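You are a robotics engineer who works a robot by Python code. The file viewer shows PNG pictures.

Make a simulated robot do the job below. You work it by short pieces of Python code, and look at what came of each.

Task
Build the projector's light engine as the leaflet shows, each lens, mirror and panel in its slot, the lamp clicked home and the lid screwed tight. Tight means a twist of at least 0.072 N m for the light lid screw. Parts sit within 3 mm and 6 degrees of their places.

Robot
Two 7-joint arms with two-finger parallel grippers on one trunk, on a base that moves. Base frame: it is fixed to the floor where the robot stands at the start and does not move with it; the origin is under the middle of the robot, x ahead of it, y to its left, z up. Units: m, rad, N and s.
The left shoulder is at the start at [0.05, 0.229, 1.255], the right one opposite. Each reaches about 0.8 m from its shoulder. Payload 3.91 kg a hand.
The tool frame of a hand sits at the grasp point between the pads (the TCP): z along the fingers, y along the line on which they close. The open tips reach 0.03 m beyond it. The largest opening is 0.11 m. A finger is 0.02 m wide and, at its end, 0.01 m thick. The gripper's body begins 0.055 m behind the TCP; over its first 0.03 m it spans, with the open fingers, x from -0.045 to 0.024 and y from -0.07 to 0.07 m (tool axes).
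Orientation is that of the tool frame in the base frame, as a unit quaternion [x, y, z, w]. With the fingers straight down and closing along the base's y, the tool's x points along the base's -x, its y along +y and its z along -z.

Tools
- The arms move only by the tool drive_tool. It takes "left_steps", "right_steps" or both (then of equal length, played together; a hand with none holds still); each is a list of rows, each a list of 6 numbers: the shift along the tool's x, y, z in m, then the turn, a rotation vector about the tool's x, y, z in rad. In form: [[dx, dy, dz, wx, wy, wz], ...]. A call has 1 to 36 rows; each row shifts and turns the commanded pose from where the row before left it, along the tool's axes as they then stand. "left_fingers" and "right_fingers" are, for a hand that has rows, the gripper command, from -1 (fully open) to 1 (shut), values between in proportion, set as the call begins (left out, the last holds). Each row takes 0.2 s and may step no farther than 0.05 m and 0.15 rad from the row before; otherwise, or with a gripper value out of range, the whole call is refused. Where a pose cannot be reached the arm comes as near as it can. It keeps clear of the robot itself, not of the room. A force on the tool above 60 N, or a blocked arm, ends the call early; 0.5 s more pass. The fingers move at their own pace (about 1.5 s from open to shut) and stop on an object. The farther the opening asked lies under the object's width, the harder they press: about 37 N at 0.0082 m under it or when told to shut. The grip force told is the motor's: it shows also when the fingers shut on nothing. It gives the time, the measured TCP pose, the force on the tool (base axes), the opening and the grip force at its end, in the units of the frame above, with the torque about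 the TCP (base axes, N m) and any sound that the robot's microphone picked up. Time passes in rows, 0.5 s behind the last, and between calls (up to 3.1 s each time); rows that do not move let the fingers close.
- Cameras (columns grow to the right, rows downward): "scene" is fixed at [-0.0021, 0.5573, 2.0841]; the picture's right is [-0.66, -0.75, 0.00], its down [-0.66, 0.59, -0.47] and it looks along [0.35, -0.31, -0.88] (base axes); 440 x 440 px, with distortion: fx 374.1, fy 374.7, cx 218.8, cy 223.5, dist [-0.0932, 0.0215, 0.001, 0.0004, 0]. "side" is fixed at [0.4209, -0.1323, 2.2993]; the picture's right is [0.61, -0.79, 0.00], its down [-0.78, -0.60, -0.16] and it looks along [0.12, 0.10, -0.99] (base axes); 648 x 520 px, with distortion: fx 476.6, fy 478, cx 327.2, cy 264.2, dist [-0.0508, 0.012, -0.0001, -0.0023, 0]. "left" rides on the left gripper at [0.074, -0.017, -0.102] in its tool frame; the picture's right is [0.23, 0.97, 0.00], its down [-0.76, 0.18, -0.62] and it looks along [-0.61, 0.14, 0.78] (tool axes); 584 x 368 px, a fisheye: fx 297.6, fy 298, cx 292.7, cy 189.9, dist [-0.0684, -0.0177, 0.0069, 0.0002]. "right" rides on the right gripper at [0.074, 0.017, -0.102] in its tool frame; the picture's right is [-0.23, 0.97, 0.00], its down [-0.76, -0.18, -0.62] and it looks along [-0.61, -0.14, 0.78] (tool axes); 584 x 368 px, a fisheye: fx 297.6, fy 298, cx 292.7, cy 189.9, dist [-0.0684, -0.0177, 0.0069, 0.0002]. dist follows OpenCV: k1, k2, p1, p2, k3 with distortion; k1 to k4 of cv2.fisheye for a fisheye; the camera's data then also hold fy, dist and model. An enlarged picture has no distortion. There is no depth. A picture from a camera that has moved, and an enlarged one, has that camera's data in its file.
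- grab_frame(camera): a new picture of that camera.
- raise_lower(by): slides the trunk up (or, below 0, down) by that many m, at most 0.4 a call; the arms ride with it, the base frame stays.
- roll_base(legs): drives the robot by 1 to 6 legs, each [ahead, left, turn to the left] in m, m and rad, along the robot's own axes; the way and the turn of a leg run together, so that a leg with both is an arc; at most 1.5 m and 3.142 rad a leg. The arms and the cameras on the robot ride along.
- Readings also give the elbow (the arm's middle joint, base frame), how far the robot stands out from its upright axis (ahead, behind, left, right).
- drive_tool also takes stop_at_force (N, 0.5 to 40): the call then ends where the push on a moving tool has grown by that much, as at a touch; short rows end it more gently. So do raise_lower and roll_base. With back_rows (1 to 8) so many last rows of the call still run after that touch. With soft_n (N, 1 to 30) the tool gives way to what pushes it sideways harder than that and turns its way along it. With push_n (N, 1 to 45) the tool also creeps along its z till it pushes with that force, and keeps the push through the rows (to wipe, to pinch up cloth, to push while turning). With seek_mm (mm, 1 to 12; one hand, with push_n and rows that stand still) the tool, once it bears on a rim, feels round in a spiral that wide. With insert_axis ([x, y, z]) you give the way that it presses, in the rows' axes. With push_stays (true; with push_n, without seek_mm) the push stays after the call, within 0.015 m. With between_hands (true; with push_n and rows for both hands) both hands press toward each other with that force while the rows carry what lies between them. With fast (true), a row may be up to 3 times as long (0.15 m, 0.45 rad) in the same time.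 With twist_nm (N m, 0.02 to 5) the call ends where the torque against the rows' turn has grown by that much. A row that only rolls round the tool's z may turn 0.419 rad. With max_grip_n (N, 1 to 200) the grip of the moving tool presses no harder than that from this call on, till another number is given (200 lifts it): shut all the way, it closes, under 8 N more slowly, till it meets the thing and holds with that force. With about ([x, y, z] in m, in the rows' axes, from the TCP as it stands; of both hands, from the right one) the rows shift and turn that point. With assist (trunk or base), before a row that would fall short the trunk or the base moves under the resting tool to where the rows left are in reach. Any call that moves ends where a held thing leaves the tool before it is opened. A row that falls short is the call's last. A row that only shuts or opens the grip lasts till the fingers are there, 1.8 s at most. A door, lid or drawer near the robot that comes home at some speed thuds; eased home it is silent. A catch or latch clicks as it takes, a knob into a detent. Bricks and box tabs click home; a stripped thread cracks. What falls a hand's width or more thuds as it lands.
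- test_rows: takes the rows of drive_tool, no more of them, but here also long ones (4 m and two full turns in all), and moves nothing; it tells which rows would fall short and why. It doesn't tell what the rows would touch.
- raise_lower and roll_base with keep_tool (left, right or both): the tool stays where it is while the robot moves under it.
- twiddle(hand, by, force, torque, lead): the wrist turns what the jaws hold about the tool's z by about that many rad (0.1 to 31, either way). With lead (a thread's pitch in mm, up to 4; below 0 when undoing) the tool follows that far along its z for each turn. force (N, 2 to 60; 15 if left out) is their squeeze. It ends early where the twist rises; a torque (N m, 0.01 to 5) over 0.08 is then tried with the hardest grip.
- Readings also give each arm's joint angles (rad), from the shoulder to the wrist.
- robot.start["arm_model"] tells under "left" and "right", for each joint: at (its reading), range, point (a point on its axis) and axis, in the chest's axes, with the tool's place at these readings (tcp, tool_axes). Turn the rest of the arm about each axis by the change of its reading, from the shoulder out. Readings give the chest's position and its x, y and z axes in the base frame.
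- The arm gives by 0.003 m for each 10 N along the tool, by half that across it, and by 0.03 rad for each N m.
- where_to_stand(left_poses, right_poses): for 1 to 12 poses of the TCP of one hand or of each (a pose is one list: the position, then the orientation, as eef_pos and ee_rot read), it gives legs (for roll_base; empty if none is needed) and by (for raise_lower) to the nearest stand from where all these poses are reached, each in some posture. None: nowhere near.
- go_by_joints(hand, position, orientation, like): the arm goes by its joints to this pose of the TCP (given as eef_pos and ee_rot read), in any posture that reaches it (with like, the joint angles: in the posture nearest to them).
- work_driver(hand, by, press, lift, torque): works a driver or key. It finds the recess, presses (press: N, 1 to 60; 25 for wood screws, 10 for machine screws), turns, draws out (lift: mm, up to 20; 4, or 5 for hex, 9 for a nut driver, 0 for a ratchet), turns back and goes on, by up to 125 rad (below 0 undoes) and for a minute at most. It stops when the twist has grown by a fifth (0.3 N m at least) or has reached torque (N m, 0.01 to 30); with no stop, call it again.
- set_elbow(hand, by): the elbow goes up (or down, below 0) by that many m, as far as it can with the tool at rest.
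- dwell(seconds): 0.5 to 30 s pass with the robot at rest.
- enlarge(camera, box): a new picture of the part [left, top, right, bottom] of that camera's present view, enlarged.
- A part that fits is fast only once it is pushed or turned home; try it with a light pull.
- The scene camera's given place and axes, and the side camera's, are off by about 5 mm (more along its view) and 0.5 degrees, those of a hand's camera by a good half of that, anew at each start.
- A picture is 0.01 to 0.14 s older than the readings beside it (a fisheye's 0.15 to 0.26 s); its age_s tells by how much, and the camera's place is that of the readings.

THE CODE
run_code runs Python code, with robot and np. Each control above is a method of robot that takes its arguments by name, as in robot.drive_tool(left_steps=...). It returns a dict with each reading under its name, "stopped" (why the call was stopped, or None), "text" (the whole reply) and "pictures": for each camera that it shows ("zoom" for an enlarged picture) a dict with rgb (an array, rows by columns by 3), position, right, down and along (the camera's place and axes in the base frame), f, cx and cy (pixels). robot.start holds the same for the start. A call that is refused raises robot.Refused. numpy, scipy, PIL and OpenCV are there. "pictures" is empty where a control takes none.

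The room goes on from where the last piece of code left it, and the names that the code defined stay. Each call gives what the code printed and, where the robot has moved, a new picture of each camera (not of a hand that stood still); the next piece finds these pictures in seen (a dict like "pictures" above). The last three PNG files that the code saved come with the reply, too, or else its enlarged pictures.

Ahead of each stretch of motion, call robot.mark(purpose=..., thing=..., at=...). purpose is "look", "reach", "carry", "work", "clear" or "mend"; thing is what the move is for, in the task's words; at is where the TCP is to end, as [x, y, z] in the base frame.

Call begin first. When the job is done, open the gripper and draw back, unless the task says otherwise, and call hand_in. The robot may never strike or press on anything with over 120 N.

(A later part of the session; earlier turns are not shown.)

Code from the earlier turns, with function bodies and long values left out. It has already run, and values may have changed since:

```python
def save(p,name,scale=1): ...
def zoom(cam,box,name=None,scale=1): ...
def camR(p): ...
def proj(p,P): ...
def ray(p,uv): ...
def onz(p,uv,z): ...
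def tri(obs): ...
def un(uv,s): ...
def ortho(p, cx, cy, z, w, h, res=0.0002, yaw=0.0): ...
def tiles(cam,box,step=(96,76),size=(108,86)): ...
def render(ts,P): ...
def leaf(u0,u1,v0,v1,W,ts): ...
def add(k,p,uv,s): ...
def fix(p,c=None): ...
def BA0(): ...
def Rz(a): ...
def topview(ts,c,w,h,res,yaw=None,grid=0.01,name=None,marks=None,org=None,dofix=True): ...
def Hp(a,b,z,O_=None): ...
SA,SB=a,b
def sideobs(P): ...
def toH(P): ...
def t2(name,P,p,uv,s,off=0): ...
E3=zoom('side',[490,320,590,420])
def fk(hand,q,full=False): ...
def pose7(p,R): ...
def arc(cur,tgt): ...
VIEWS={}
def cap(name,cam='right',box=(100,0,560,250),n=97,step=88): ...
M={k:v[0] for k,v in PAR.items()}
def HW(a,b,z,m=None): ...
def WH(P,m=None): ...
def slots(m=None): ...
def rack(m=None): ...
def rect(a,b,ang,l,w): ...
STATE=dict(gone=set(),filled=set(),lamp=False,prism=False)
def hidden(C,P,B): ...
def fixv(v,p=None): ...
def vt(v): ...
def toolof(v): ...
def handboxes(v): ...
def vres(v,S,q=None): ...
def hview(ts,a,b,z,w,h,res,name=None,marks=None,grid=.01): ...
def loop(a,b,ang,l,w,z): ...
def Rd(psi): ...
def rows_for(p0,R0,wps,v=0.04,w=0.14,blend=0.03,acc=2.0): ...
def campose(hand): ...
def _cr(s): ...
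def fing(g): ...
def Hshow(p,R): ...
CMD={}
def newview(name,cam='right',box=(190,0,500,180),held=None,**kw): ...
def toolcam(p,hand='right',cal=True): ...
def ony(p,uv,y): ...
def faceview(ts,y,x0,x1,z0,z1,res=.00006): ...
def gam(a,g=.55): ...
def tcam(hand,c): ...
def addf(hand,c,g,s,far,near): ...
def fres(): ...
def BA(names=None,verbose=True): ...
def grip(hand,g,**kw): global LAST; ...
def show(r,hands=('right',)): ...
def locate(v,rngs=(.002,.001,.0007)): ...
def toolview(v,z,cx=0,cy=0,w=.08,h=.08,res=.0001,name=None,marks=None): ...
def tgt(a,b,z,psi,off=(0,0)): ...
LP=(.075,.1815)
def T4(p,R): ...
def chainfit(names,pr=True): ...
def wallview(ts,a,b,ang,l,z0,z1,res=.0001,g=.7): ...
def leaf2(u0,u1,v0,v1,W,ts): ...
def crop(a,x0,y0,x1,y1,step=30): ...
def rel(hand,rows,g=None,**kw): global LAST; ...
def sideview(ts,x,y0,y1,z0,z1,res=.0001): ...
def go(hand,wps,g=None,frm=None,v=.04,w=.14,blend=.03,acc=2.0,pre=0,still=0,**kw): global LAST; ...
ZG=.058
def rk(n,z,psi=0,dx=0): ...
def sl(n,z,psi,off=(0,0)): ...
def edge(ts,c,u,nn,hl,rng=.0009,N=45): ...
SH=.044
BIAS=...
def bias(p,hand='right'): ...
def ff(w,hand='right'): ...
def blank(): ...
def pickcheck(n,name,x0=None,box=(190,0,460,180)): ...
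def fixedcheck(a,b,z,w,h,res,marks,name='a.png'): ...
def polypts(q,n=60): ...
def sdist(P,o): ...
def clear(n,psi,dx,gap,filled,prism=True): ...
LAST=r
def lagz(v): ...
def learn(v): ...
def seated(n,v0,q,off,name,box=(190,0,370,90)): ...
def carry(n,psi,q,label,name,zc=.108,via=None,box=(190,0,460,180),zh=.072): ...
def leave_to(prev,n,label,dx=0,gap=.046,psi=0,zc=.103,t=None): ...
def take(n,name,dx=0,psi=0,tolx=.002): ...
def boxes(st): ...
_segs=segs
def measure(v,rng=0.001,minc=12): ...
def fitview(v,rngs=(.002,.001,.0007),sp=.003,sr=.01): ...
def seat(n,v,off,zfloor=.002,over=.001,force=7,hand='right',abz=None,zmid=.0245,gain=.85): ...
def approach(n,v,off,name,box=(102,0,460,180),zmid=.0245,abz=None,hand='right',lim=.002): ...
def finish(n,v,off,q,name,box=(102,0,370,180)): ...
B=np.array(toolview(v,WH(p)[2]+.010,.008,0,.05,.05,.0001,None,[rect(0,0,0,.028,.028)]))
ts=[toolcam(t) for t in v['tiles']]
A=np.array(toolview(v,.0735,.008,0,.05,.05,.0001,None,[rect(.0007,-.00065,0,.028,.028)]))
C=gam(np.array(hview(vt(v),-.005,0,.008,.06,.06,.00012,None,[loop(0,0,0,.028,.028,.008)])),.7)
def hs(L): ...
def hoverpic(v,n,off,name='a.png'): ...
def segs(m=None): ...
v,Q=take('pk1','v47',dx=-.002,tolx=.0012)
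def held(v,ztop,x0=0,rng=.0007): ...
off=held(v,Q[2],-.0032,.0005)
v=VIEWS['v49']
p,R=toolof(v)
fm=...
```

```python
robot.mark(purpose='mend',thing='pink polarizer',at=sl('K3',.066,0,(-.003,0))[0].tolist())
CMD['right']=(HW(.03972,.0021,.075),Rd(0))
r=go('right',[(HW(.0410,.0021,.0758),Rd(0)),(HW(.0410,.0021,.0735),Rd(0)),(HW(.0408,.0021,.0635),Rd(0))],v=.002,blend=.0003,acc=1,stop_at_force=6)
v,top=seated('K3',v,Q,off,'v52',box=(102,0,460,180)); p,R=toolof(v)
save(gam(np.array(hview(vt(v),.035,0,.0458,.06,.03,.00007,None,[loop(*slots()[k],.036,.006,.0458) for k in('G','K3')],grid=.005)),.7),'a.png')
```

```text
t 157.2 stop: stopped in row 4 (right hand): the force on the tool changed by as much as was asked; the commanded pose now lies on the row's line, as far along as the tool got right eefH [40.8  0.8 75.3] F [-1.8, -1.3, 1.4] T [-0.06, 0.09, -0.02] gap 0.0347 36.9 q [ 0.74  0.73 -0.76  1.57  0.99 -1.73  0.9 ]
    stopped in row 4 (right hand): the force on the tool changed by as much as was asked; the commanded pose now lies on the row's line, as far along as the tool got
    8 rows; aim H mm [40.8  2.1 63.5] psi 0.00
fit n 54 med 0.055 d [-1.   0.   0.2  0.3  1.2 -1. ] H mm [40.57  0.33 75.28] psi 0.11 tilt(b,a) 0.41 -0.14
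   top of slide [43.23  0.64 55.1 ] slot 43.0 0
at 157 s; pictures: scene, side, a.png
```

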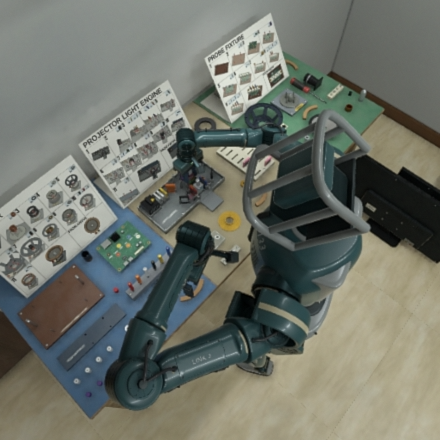

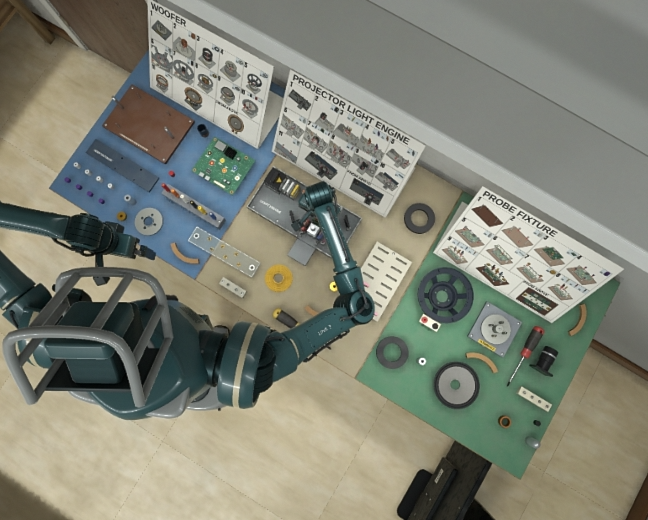

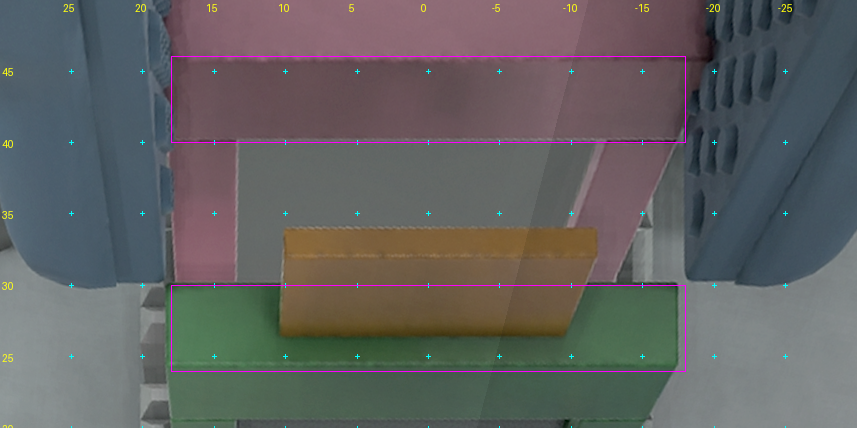

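```python
CMD['right']=(HW(.0410,.0021,.0745),Rd(0))
robot.mark(purpose='clear',thing='pink polarizer',at=HW(.041,0,.076).tolist())
r=rel('right',[[0.]*6]*2,g=fing(.044))
v=newview('v53',box=(102,0,460,180)); p,R=locate(v)
save(gam(np.array(hview(vt(v),.035,0,.0458,.06,.03,.00007,None,[loop(*slots()[k],.036,.006,.0458) for k in('G','K3')],grid=.005)),.7),'a.png')
```

```text
t 157.9 stop: None right eefH [41.9  0.9 74.3] F [-0.4, -1.0, 0.4] T [0.01, -0.02, 0.01] gap 0.0438 0.1 q [ 0.74  0.73 -0.76  1.57  0.98 -1.72  0.9 ]
fit n 55 med 0.041 d [-0.6  0.8 -1.6 -0.5  0.1 -1.4] H mm [41.73  0.72 74.3 ] psi 0.11 tilt(b,a) -0.14 -0.10
at 158 s; pictures: scene, right, side, a.png
```

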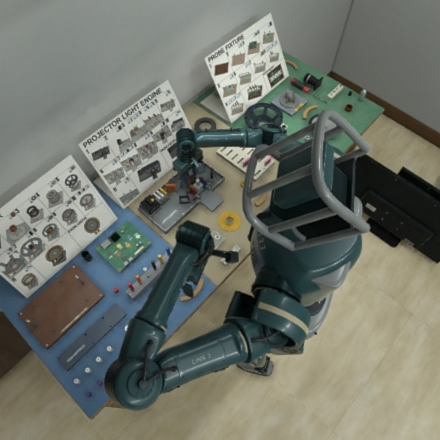

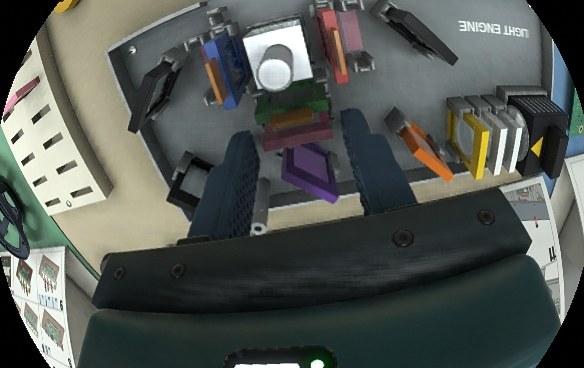

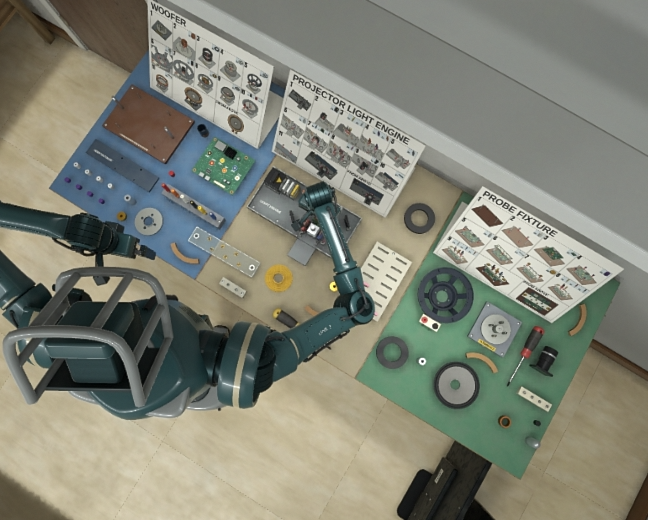

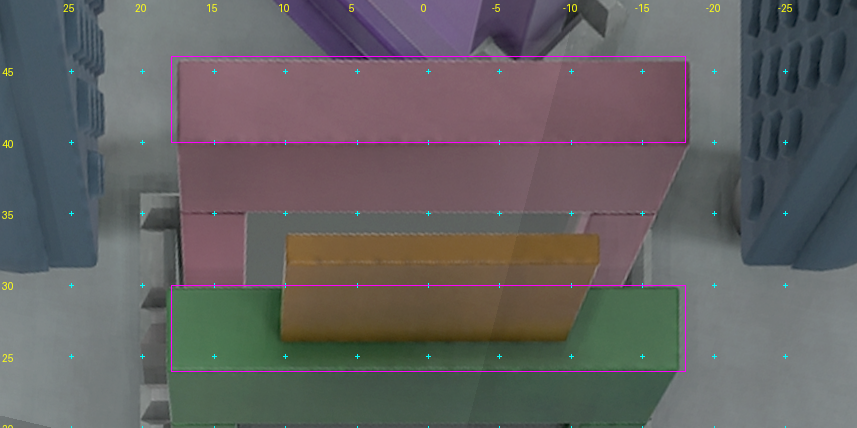

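```python
STATE['filled'].add('K3')
pc=toolof(v)[0]; CMD['right']=(pc-bias(pc),Rd(0))
def reach(n,label,dx=0,zc=.108,g=None):
    pc,Rc=CMD['right']; up=pc+[0,0,zc-WH(pc)[2]]; t=rk(n,ZG,0,dx); robot.mark(purpose='reach',thing=label,at=t[0].tolist())
    return go('right',[(up,Rc),ff((t[0]+[0,0,zc-ZG],t[1])),ff(t)],g=g,blend=.016,acc=2.5,still=1)
reach('pk2','pink polarizer',dx=.0015,g=fing(.0465))
v,Q=take('pk2','v54',dx=.0015,tolx=.0015)
print(clear('K1',90,Q[0],.046,STATE['filled']),clear('K1',90,Q[0],.0347,STATE['filled']))
v,off=carry('K1',90,Q,'pink polarizer','v55',box=(102,0,460,180),zc=.124); hoverpic(v,'K1',off)
```

```text
t 160.5 stop: None right eefH [ -58.9 -212.3   60.9] F [-1.0, -0.5, 0.2] T [-0.01, -0.03, 0.02] gap 0.0468 0.0 q [ 0.07  1.58 -0.58  1.94  1.38 -1.1   0.77]
    12 rows; aim H mm [ -58.26 -211.52   56.91] psi 0.00
fit n 82 med 0.032 d [-0.9 -0.2  2.   2.3  2.4 -0.2] H mm [ -57.6  -213.27   63.39] psi 0.18 tilt(b,a) 0.04 0.14
   err [-0.74 -0.14 -5.39]
t 161.3 stop: None right eefH [ -58.4 -212.    61.4] F [-0.8, 0.3, 0.0] T [0.03, 0.03, 0.02] gap 0.0349 36.9 q [ 0.07  1.58 -0.58  1.94  1.38 -1.1   0.77]
fit n 71 med 0.027 d [-0.7  0.1 -0.8  0.2  1.1  0.6] H mm [ -57.67 -212.52   61.24] psi 0.18 tilt(b,a) -0.03 -0.03
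   bias [ 0.59 -1.    4.33]
   slide top in tool [ 2.17 -0.59 21.55]
   top edges -0.61 79 -0.37 16
R 7.0 R 4.9
t 165.4 stop: None right eefH [-1.4 43.7 94.1] F [0.8, 0.1, -0.3] T [0.03, -0.02, 0.01] gap 0.0349 37.4 q [ 0.88  0.76 -1.    1.73  1.1  -1.7  -0.41]
    20 rows; aim H mm [-0.62 47.19 92.62] psi 90.00
fit n 47 med 0.19 d [ 0.3  0.3 -0.2 -3.1  2.2  0.6] H mm [-1.04 45.08 94.8 ] psi 89.87 tilt(b,a) -0.02 -0.16
   bias [-0.42 -2.11  2.17]
   held: bottom [(0.42, 49), (-0.4, 49), (-0.43, 78)] sides [(0.19, 16), (0.04, 37)] -> off 1.77 0.11
at 165 s; pictures: scene, right, side, a.png
```

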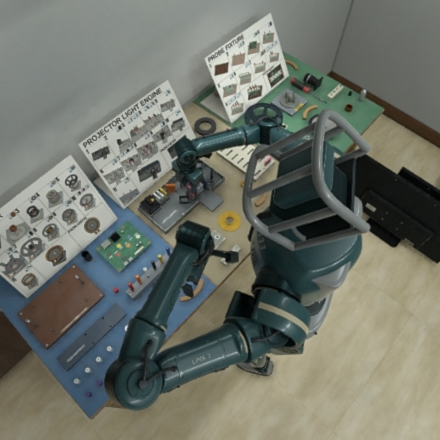

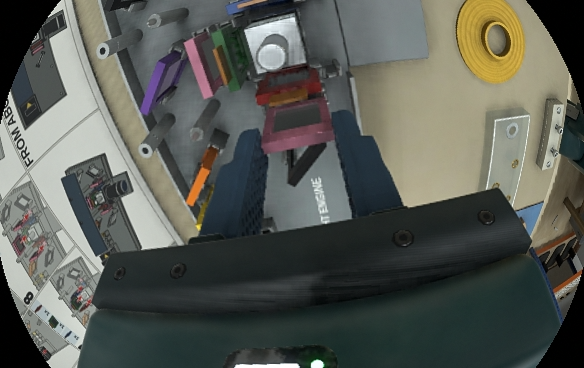

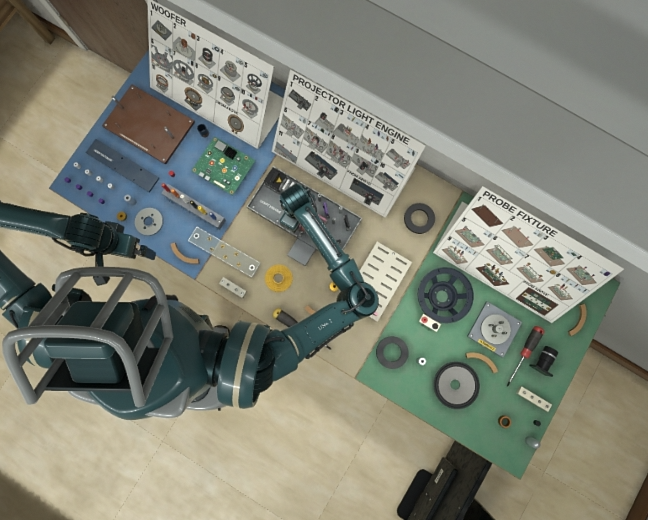

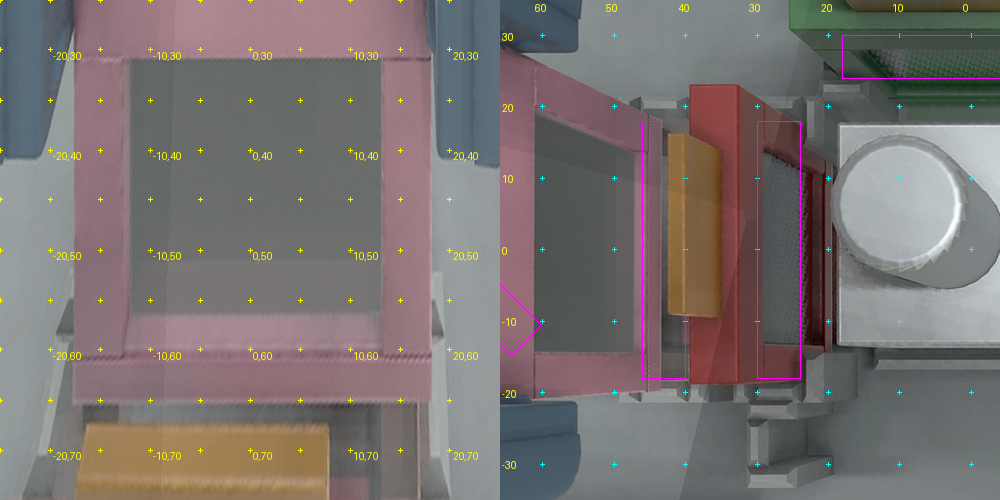

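```python
finish('K1',v,off,Q,'v56',box=(102,0,460,180))
leave_to('pink polarizer','pk3','pink polarizer',gap=.046,zc=.114,dx=-.0015)
v,Q=take('pk3','v57',dx=-.0015,tolx=.0015)
print(clear('K2',90,Q[0],.046,STATE['filled']),clear('K2',90,Q[0],.0347,STATE['filled']))
v,off=carry('K2',90,Q,'pink polarizer','v58',box=(102,0,460,180),zc=.110); hoverpic(v,'K2',off)
```

```text
bottom H [-1.14 43.13 29.25] shift [  1.14  -0.13 -29.25]
t 167.1 stop: None right eefH [-0.6 45.2 67.1] F [2.6, -1.8, 1.1] T [-0.09, -0.12, -0.04] gap 0.0349 37.0 q [ 0.85  0.74 -1.02  1.69  1.06 -1.64 -0.44]
    7 rows; aim H mm [ 0.34 47.08 64.37] psi 90.00
fit n 38 med 0.146 d [ 0.8 -0.3  2.3 -0.7  2.6 -0.9] H mm [-0.02 45.27 69.92] psi 90.15 tilt(b,a) -0.18 -0.32
   top of slide [-0.06 42.98 45.86] slot 0 43.0
t 167.7 stop: None right eefH [-1.4 45.8 66.1] F [0.4, 0.3, -0.1] T [-0.02, -0.01, 0.0] gap 0.0461 0.1 q [ 0.84  0.74 -1.02  1.69  1.06 -1.64 -0.44]
t 171.6 stop: None right eefH [-121.5 -278.2   57.7] F [0.5, -0.3, -0.2] T [-0.01, 0.04, 0.03] gap 0.0461 0.0 q [ 0.37  1.85 -1.16  2.04  1.46 -0.77  0.66]
    18 rows; aim H mm [-121.78 -275.17   56.5 ] psi 0.00
fit n 38 med 0.035 d [-0.6 -0.5  0.7  0.6  3.2 -0.5] H mm [-121.49 -278.74   58.97] psi 0.06 tilt(b,a) -0.10 -0.01
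   err [ 0.17 -1.62 -0.97]
t 172.3 stop: None right eefH [-122.1 -277.6   57.3] F [0.9, 1.1, -0.6] T [0.0, -0.03, 0.0] gap 0.0348 36.3 q [ 0.37  1.85 -1.16  2.05  1.45 -0.76  0.67]
fit n 32 med 0.015 d [ 0.2 -0.2  0.5  0.4  7.7  0.3] H mm [-121.17 -277.71   59.15] psi 0.12 tilt(b,a) 0.11 -0.09
   bias [ 0.61 -3.74  1.46]
   slide top in tool [-1.38  0.61 19.45]
   top edges -0.9 0 -0.88 10
B 6.5 B 4.1
t 176.2 stop: None right eefH [ -1.  -45.1  92.8] F [-0.6, 0.0, -0.5] T [0.07, -0.02, 0.05] gap 0.0348 36.8 q [ 0.7   0.98 -0.82  1.82  1.14 -1.65 -0.57]
    19 rows; aim H mm [ -0.1  -43.27  90.74] psi 90.00
fit n 46 med 0.038 d [ 1.   0.1  0.6 -3.1  4.6  0.7] H mm [  0.55 -44.92  93.78] psi 90.23 tilt(b,a) -0.07 -0.00
   bias [ 0.65 -1.65  3.04]
   held: bottom [(-0.59, 50), (-0.61, 50), (-0.63, 86)] sides [(-0.01, 31), (0.25, 65)] -> off -2.0 0.12
at 176 s; pictures: scene, right, side, a.png
```

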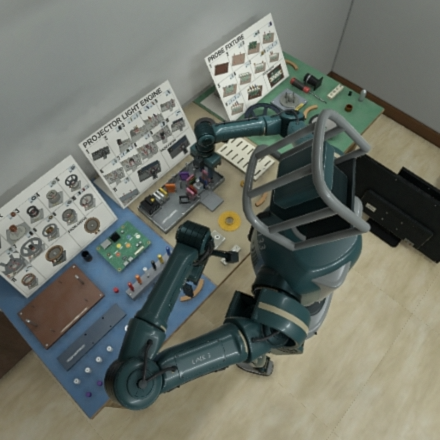

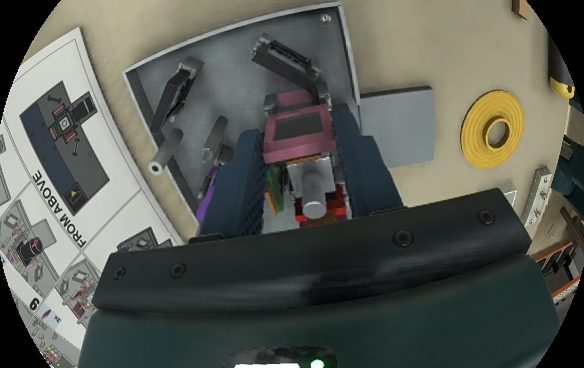

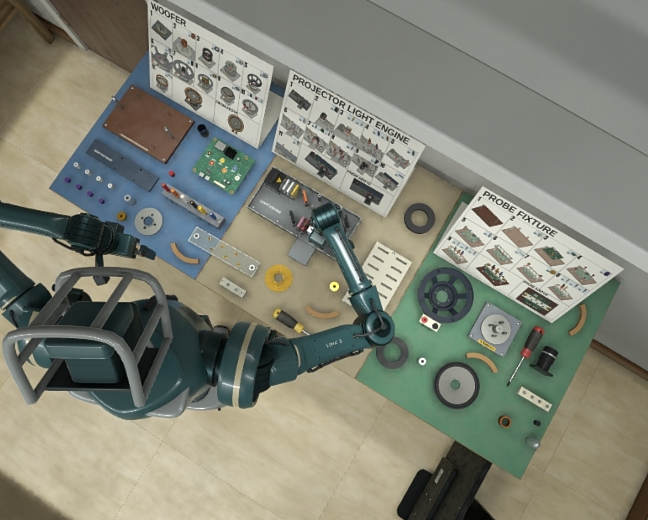

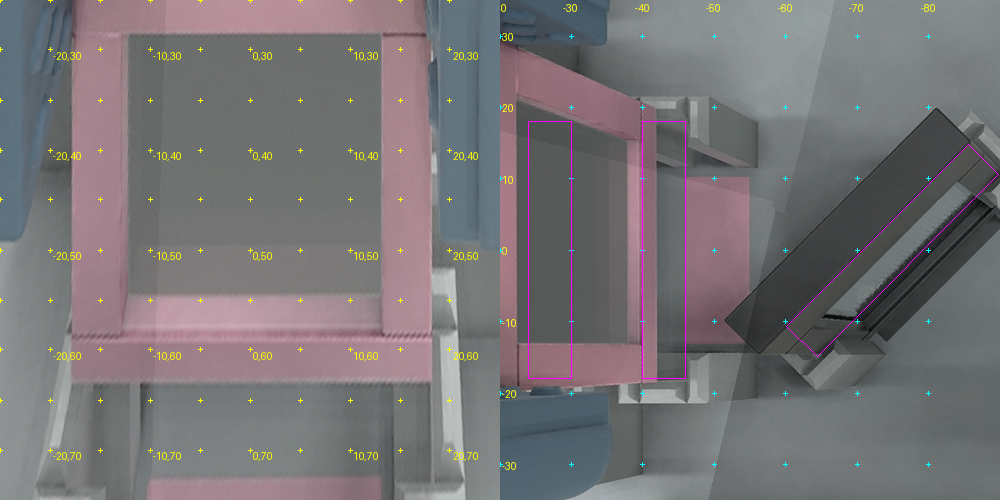

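```python
off[0]=-.0021
v=finish('K2',v,off,Q,'v59',box=(102,0,460,180))
ts=[fix(E3)]; ts2=[fix(SA)]
A=gam(np.array(hview(ts,.025,-.797,.013,.085,.10,.00016)),.5); B=gam(np.array(hview(ts,.025,-.797,.036,.085,.10,.00016)),.5); C=gam(np.array(hview(ts2,.025,-.797,.036,.085,.10,.00016)),.5)
save(hs([A,B,C]),'a.png')
```

```text
bottom H [  0.5  -42.83  30.33] shift [ -0.5   -0.17 -30.33]
t 178.1 stop: None right eefH [ -0.4 -45.9  63.5] F [1.5, 2.0, 2.0] T [0.13, -0.1, 0.02] gap 0.0348 36.9 q [ 0.66  0.97 -0.84  1.78  1.09 -1.58 -0.59]
    7 rows; aim H mm [ -0.52 -43.42  61.42] psi 90.00
fit n 37 med 0.038 d [ 1.2 -0.   1.1 -1.   3.9  0.6] H mm [  0.13 -45.36  65.16] psi 90.09 tilt(b,a) -0.21 0.20
   top of slide [  0.08 -43.91  44.35] slot 0 -43.0
Traceback (most recent call last):
  File "code75", line 3, in <module>
    v=finish('K2',v,off,Q,'v59',box=(102,0,460,180))
  File "code60", line 11, in finish
    assert not r['stopped'] and abs(top[2]-.046)<.0015
           ^^^^^^^^^^^^^^^^^^^^^^^^^^^^^^^^^^^^^^^^^^^
AssertionError
at 178 s; pictures: scene, right, side, 719_zoom.png, 720_zoom.png, 721_zoom.png
```

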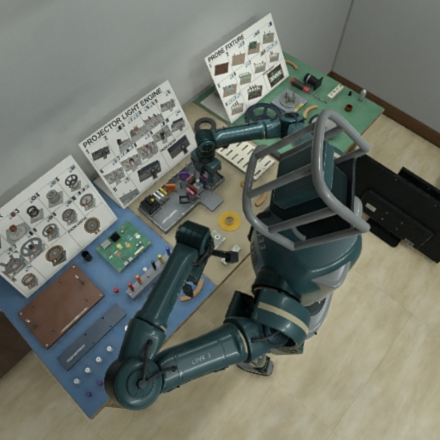

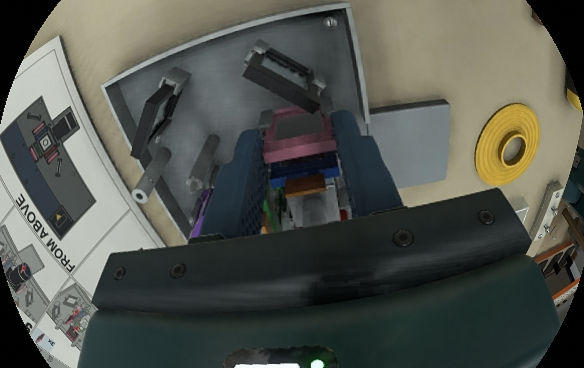

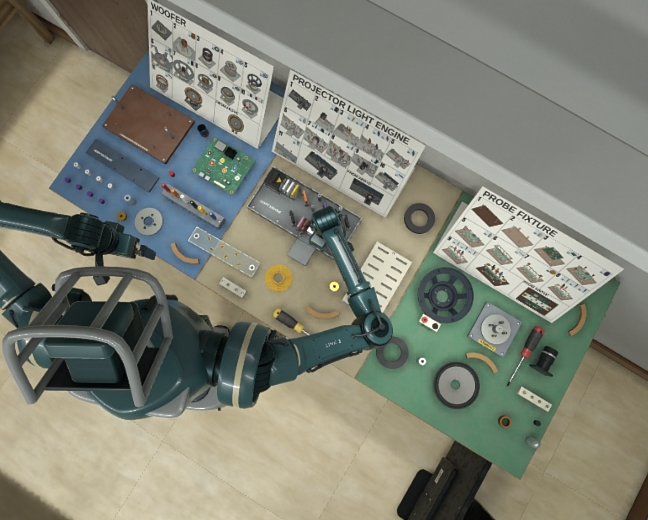

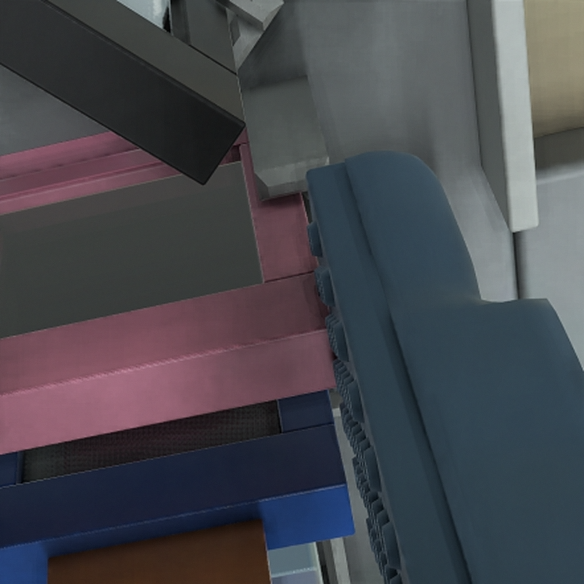

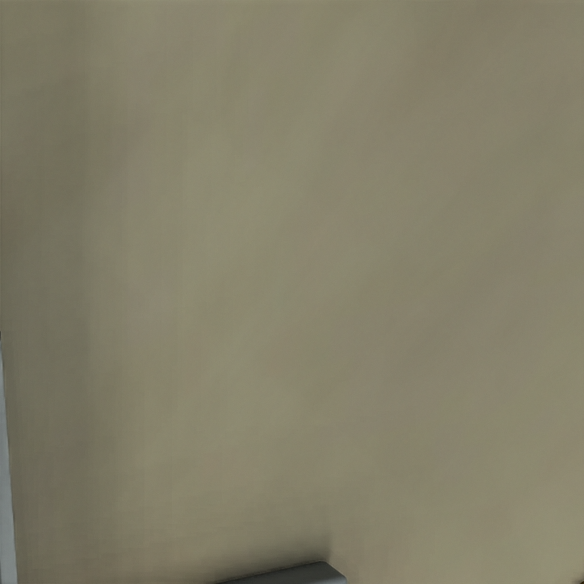

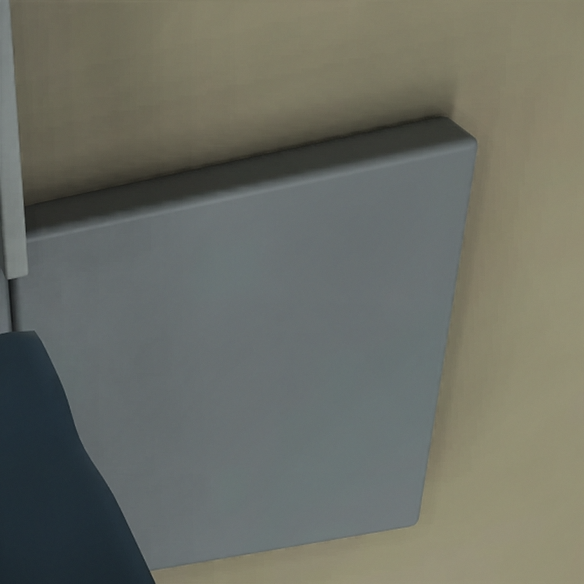

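```python
STATE['filled'].add('K2')
ts=[fix(E3)]; ts2=[fix(SA)]
A=gam(np.array(hview(ts,.025,-.797,.013,.085,.10,.00016)),.5); B=gam(np.array(hview(ts,.025,-.797,.036,.085,.10,.00016)),.5); C=gam(np.array(hview(ts2,.025,-.797,.036,.085,.10,.00016)),.5)
save(hs([A,B,C]),'a.png')
save(np.vstack([gam(np.array(hview(vt(VIEWS[n]),-.028,0,z,.09,.03,.00008,grid=.005)),.7) for n,z in(('v36',.0195),('v36',0))]),'b.png')
```

```text
at 178 s; pictures: a.png, b.png
```

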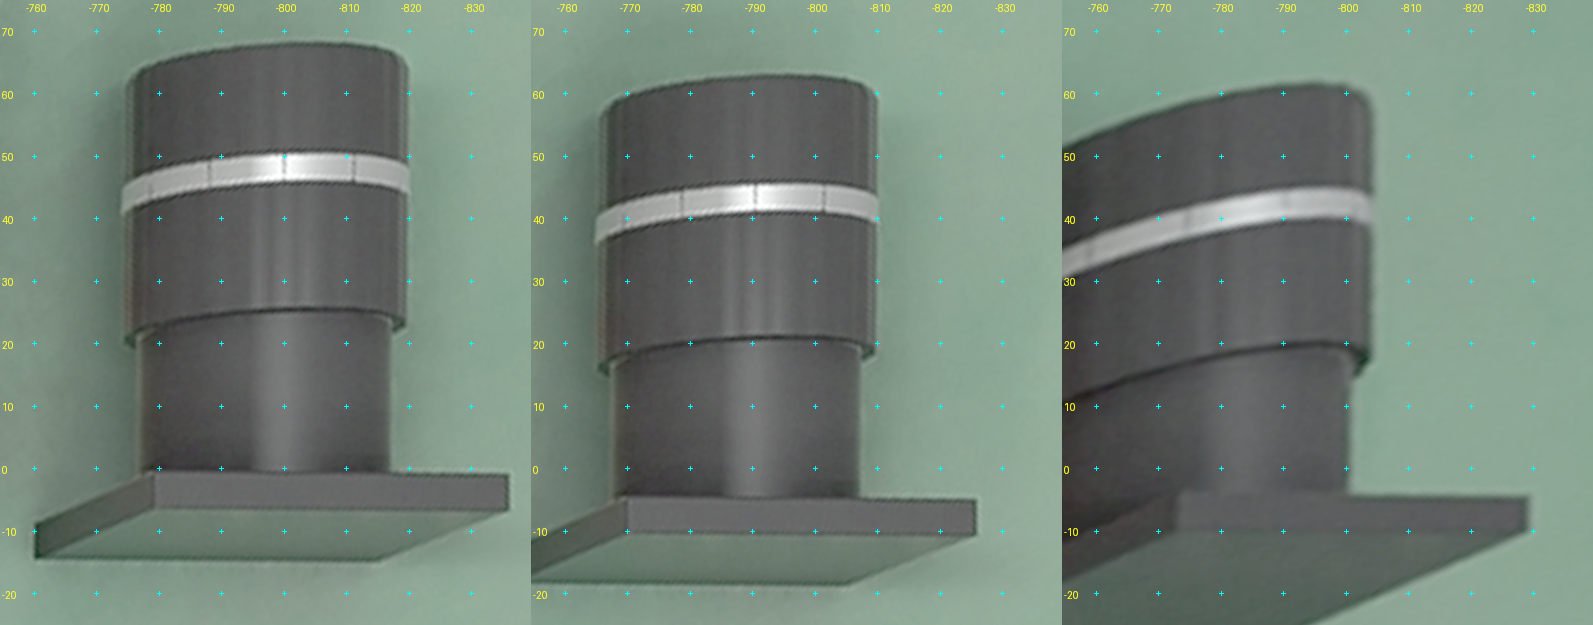

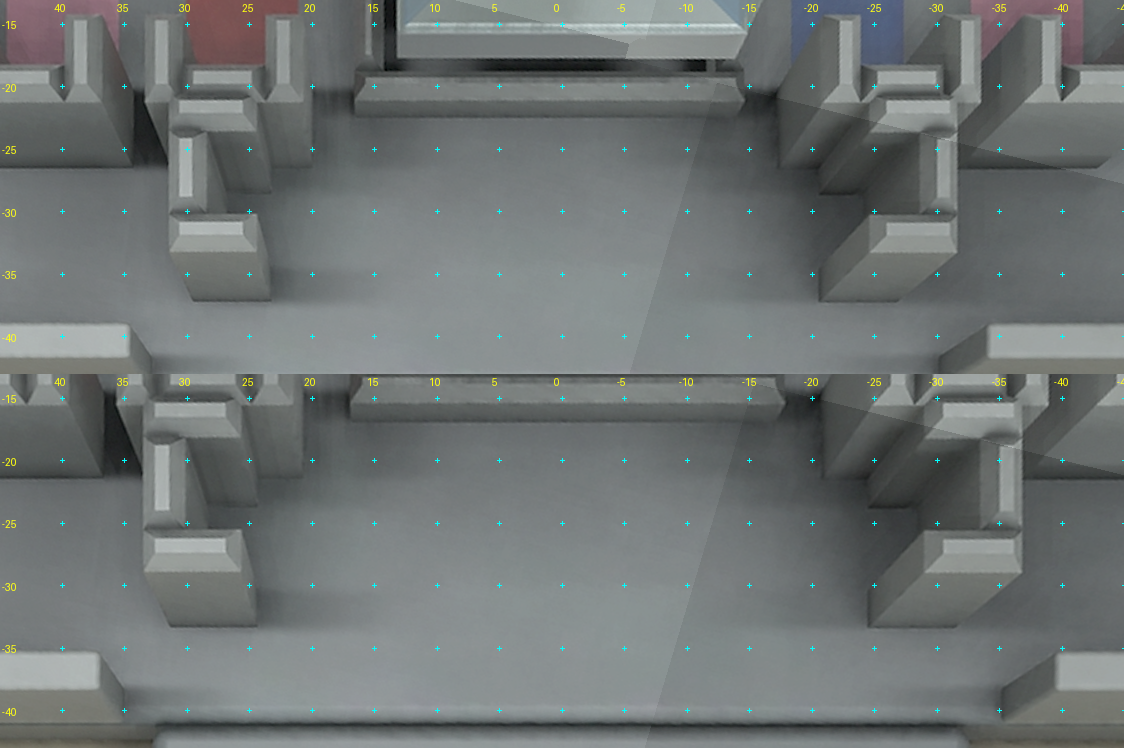

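```python
LG=(.034,-.7962); S_=0.39
pc,Rc=CMD['right']; up=pc+[0,0,.060]
robot.mark(purpose='clear',thing='pink polarizer',at=up.tolist()); grip('right',fing(.046))
robot.mark(purpose='reach',thing='projection lens',at=HW(*LG,.036).tolist())
r=go('right',[(up,Rc),ff(tgt(LG[0],LG[1]+S_,.125,0))],blend=.016,acc=2.5)
def move_base(dH,dpsi=0):
    global LAST
    ch=np.array(LAST['chest position']); hd=np.arctan2(LAST['chest axes'][0][1],LAST['chest axes'][0][0]); d=Rz(M['yaw'])@np.array([dH[0],dH[1],0])
    leg=arc([ch[0],ch[1],hd],[ch[0]+d[0],ch[1]+d[1],hd+np.radians(dpsi)]); r=robot.roll_base(legs=[leg]); LAST=r; show(r,('right','left'))
    c2=np.array(r['chest position']); h2=np.arctan2(r['chest axes'][0][1],r['chest axes'][0][0]); Q=Rz(h2-hd)
    for h in('right','left'):
        if CMD.get(h): CMD[h]=(np.array([c2[0],c2[1],ch[2]])+Q@(CMD[h][0]-ch),Q@CMD[h][1])
    print('   base H',np.round(WH(c2)*1000,1),'heading',np.round(np.degrees(h2-M['yaw']),2),'leg',np.round(leg,3)); return r
BIAS1=list(BIAS['right']); STAND1=(WH(LAST['chest position']),np.degrees(0.4675-M['yaw']))
r=move_base((0,-S_)); print(Hshow(*CMD['right']),Hshow(*campose('right')))
```

```text
t 178.7 stop: None right eefH [ -0.8 -45.7  62. ] F [-0.5, 0.3, 0.4] T [0.02, 0.01, -0.03] gap 0.0457 0.0 q [ 0.66  0.96 -0.85  1.78  1.09 -1.59 -0.59]
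t 182.6 stop: None right eefH [  34.2 -406.7  127.3] F [-0.2, -1.1, 0.5] T [0.05, 0.02, -0.01] gap 0.0457 0.0 q [ 0.38  1.55 -0.64  1.2   1.66 -1.32 -0.02]
    16 rows; aim H mm [  33.66 -404.25  122.98] psi 0.00
t 186.5 stop: None right eefH [  34.8 -800.3  126.4] F [-0.2, -0.1, -0.4] T [0.0, -0.01, 0.02] gap 0.0457 0.0 q [ 0.38  1.55 -0.63  1.2   1.65 -1.32 -0.02]
t 186.5 stop: None left eefH [-323.5  -76.5  326.7] F [0.5, -0.4, -0.8] T [0.01, 0.0, -0.02] gap 0.1101 0.1 q [ 2.18  0.82 -1.65  2.43 -1.02  1.5  -1.56]
   base H [-511.2 -295.   398.6] heading 20.3 leg [-0.137 -0.365  0.   ]
H mm [  33.58 -798.79  122.98] psi -0.26 tilt(b,a) 0.00 -0.00 H mm [  36.09 -801.49  126.85] psi -0.28 tilt(b,a) -0.26 0.07
at 186 s; pictures: scene, right, left, side
```

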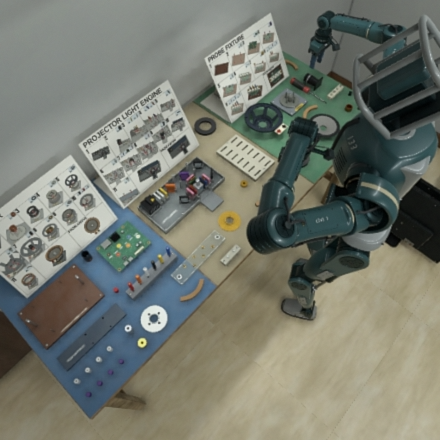

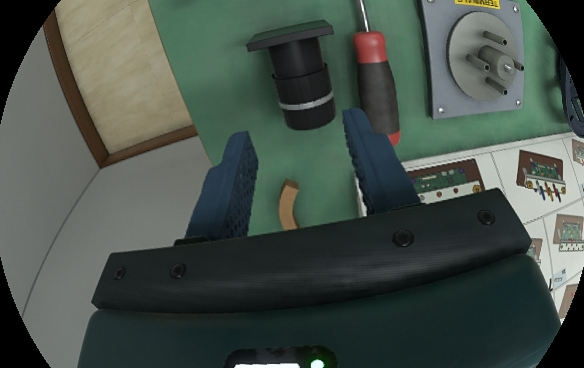

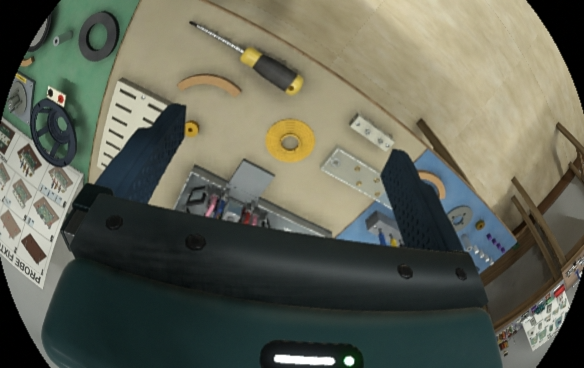

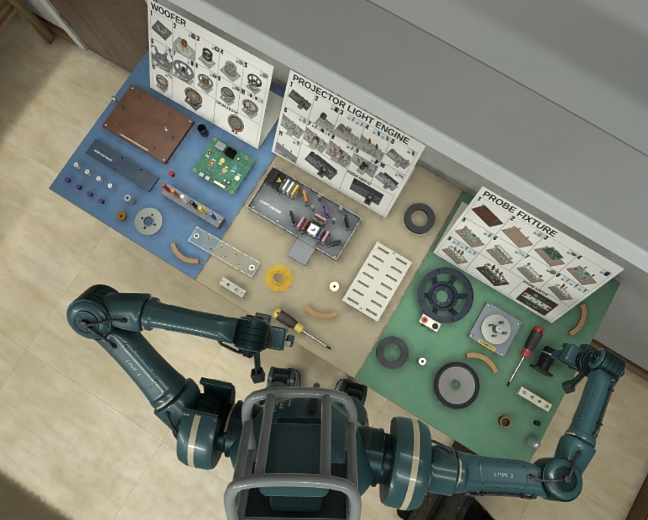

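```python
def fixedtiles(a,b,z,w,h,cam):
    q=fix({**robot.start['pictures'][cam],'cam':cam}); uv=proj(q,np.array([HW(a+i*h/2,b+j*w/2,z) for i in(-1,1) for j in(-1,1)])); lo=(uv.min(0)-2).astype(int); hi=(uv.max(0)+3).astype(int)
    ts=tiles(cam,[lo[0],lo[1],hi[0]-9,hi[1]-9]) if cam=='side' else tiles(cam,[lo[0],lo[1],hi[0]-9,hi[1]-9],step=(64,64),size=(73,73))
    return [fix({**t,'cam':cam}) for t in ts]
mk=[loop(*x,.036,.006,.046) for x in slots().values()]+[loop(*LP,0,.05,.05,.046)]
save(np.vstack([np.array(hview(fixedtiles(.035,.055,.046,.32,.14,c),.035,.055,.046,.32,.14,.00025,None,mk,grid=0)) for c in('side','scene')]),'a.png')
v=newview('v60',box=(190,0,460,180)); v['d'][:3]=.5*(np.array(LAST['right_eef_pos'])-toolof(v)[0]); print(Hshow(*toolof(v)))
save(hs([gam(np.array(hview(vt(v),.025,-.785,z,.10,.10,.00016)),.5) for z in(.014,.040)]),'b.png')
vl=newview('l1',cam='left',box=(102,90,400,260)); VL1=vl
```

```text
H mm [  35.44 -800.88  126.64] psi -0.28 tilt(b,a) -0.26 0.07
at 186 s; pictures: a.png, b.png
```

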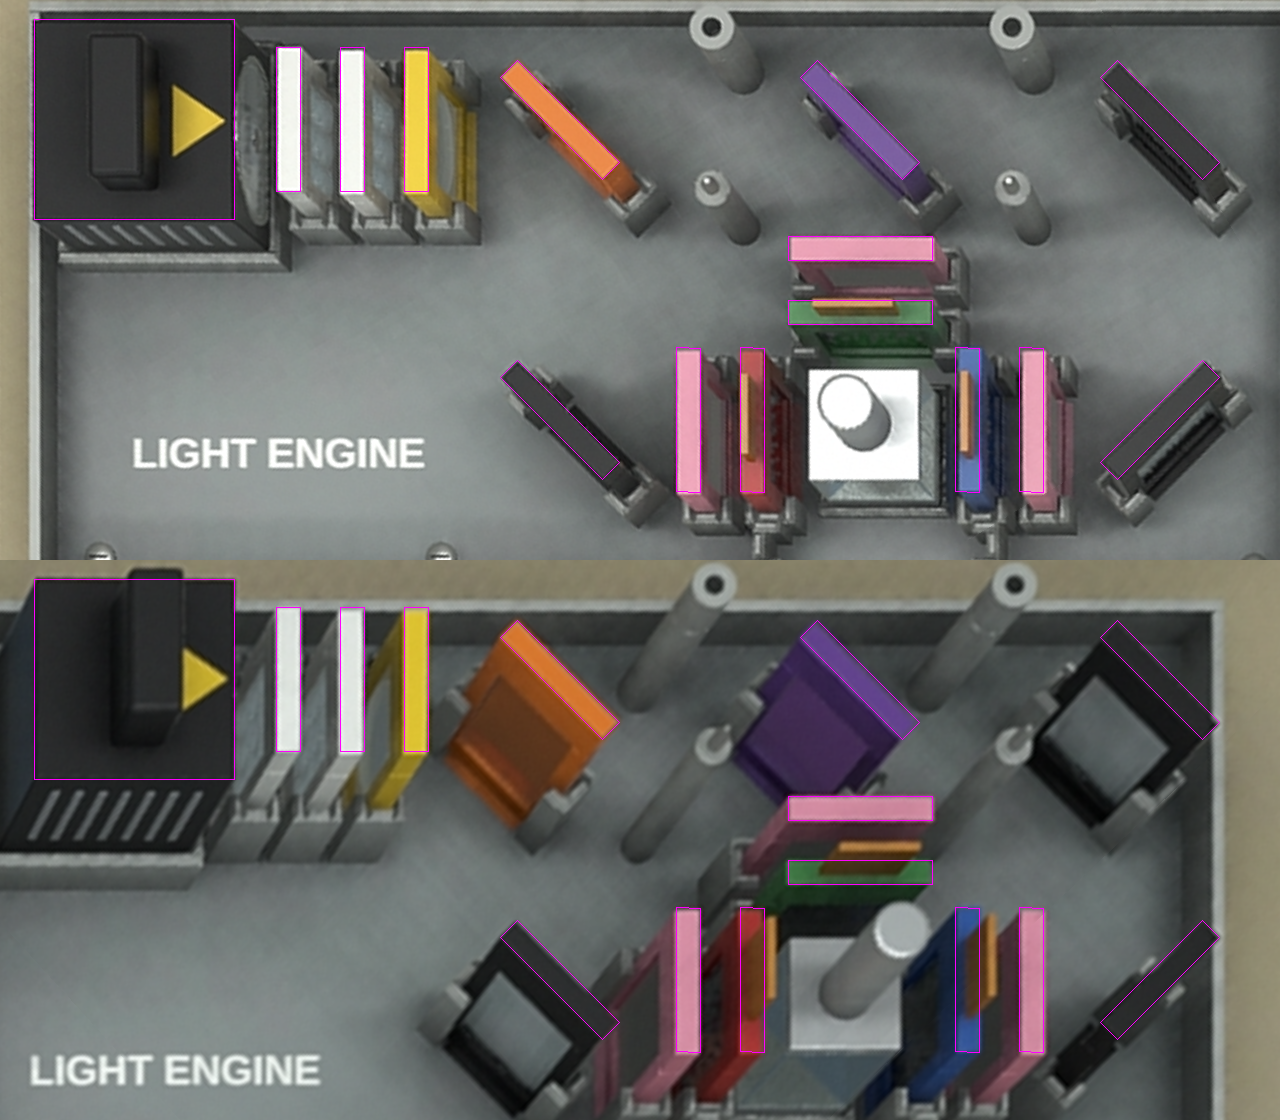

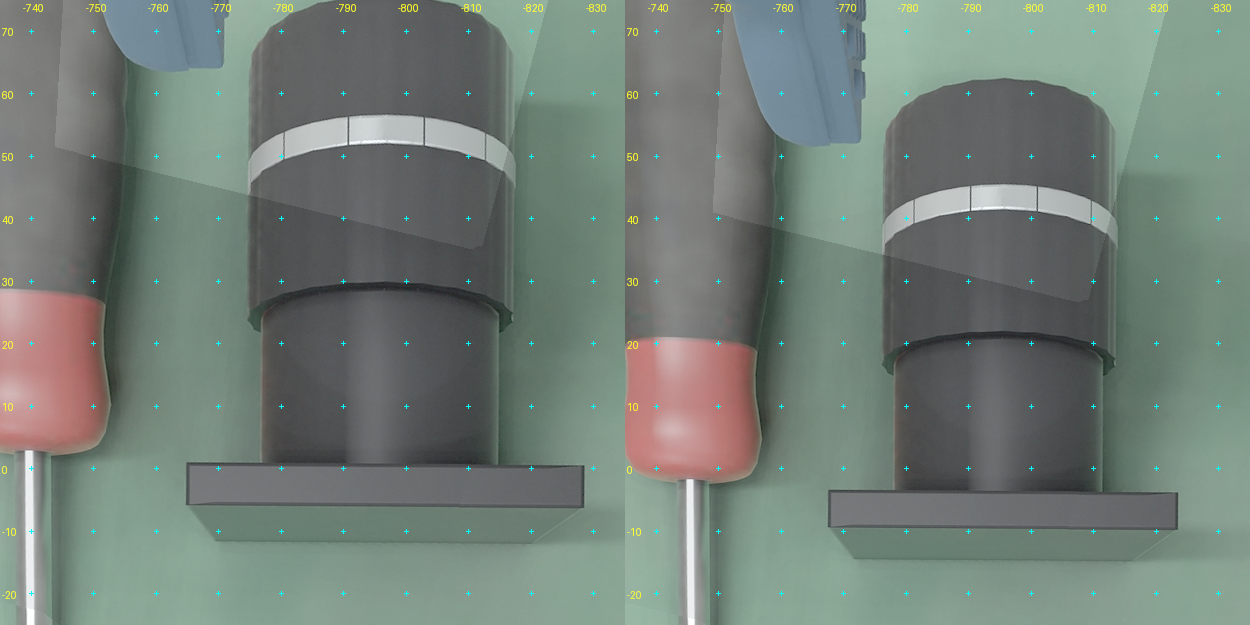

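```python
LG=(.033,-.7956)
p,R=toolof(v); BIAS['right']=[]; learn(v)
r=go('right',[ff(tgt(*LG,.10,-.3)),ff(tgt(*LG,.056,-.3))],g=fing(.050),v=.025,blend=.01,acc=2,still=2)
v=newview('v61',box=(190,0,460,180)); v['d'][:3]=.5*(np.array(LAST['right_eef_pos'])-toolof(v)[0]); p,R=toolof(v); print(Hshow(p,R))
save(hs([toolview(v,WH(p)[2]-z,.018,.005,.09,.07,.00014) for z in(.012,.040)]),'a.png')
```

```text
bias [ 1.86 -2.09  3.66]
t 187.9 stop: None right eefH [  33.3 -795.6   57.7] F [0.3, -0.3, -0.9] T [-0.02, -0.02, -0.06] gap 0.0498 0.0 q [ 0.33  1.44 -0.67  1.13  1.6  -1.21 -0.02]
    7 rows; aim H mm [  31.14 -793.51   52.34] psi -0.30
H mm [  32.84 -794.84   56.93] psi -0.31 tilt(b,a) -0.18 0.13
Traceback (most recent call last):
  File "code79", line 6, in <module>
    save(hs([toolview(v,WH(p)[2]-z,.018,.005,.09,.07,.00014) for z in(.012,.040)]),'a.png')
         ~~^^^^^^^^^^^^^^^^^^^^^^^^^^^^^^^^^^^^^^^^^^^^^^^^^^^^^^^^^^^^^^^^^^^^^^^
  File "code64", line 3, in hs
    h=min(len(x) for x in L); return np.hstack([np.array(x)[:h] for x in L])
  File "code64", line 3, in <genexpr>
    h=min(len(x) for x in L); return np.hstack([np.array(x)[:h] for x in L])
          ~~~^^^
TypeError: object of type 'Image' has no len()
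at 188 s; pictures: scene, right, side, 754_zoom.png, 755_zoom.png, 756_zoom.png
```

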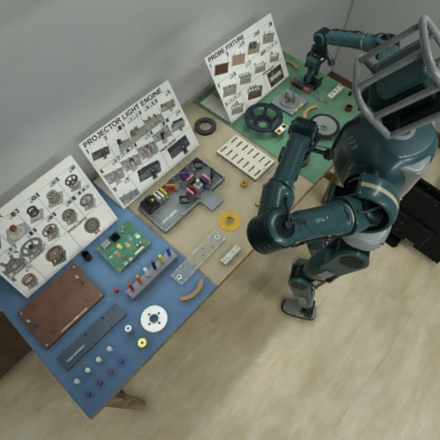

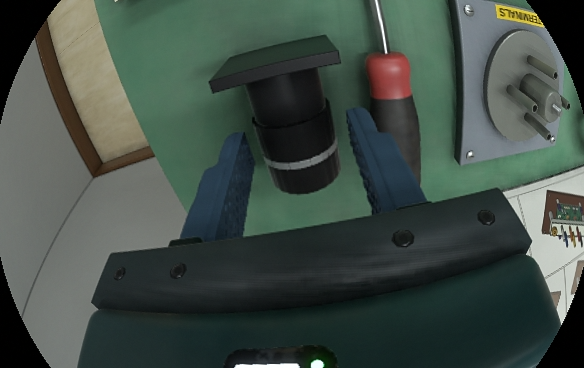

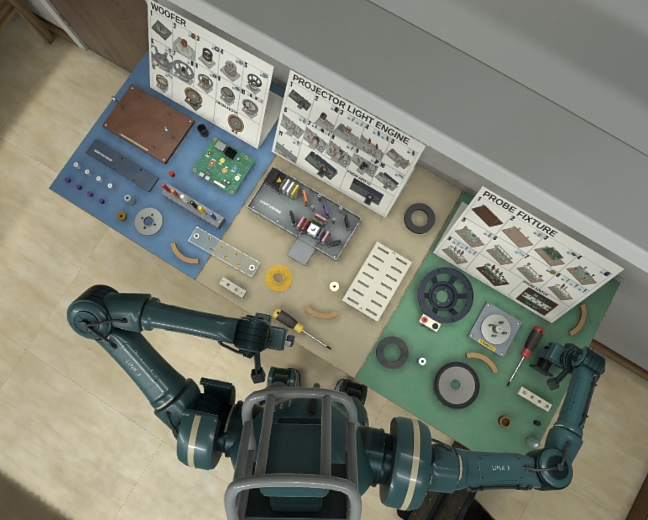

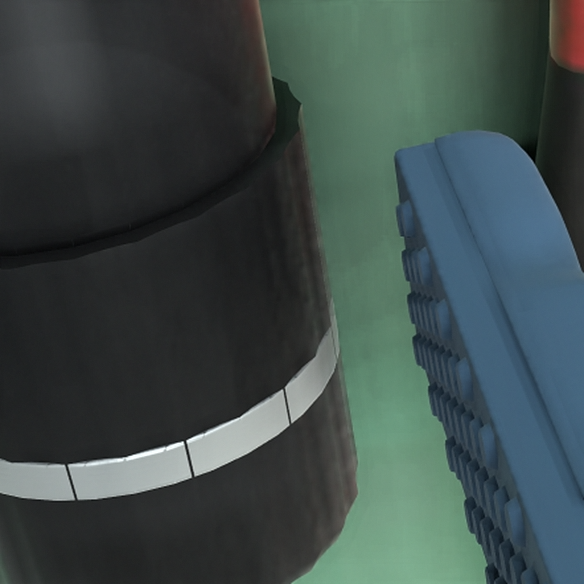

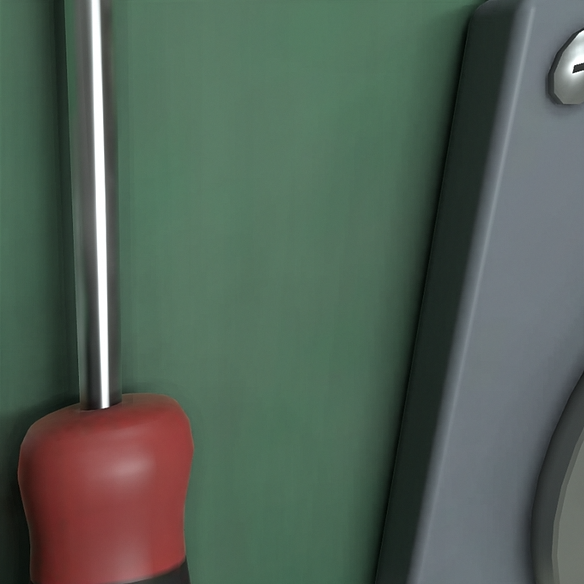

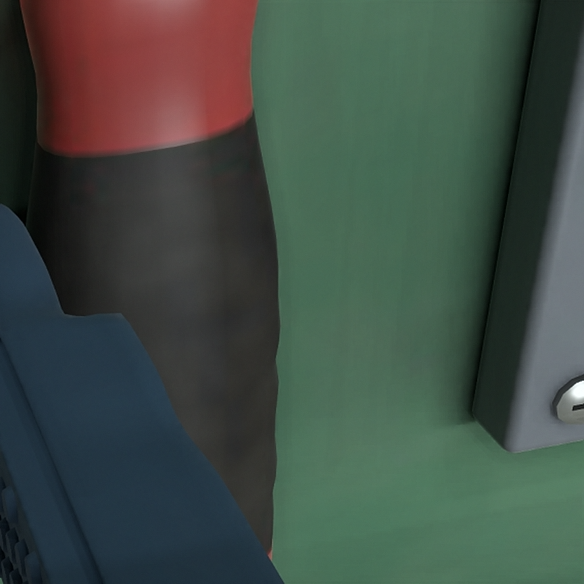

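```python
def hs(L):
    L=[np.array(x) for x in L]; h=min(len(x) for x in L); return np.hstack([x[:h] for x in L])
save(hs([toolview(v,WH(p)[2]-z,.018,.005,.09,.07,.00014) for z in(.012,.040)]),'a.png')
```

```text
at 188 s; pictures: a.png
```

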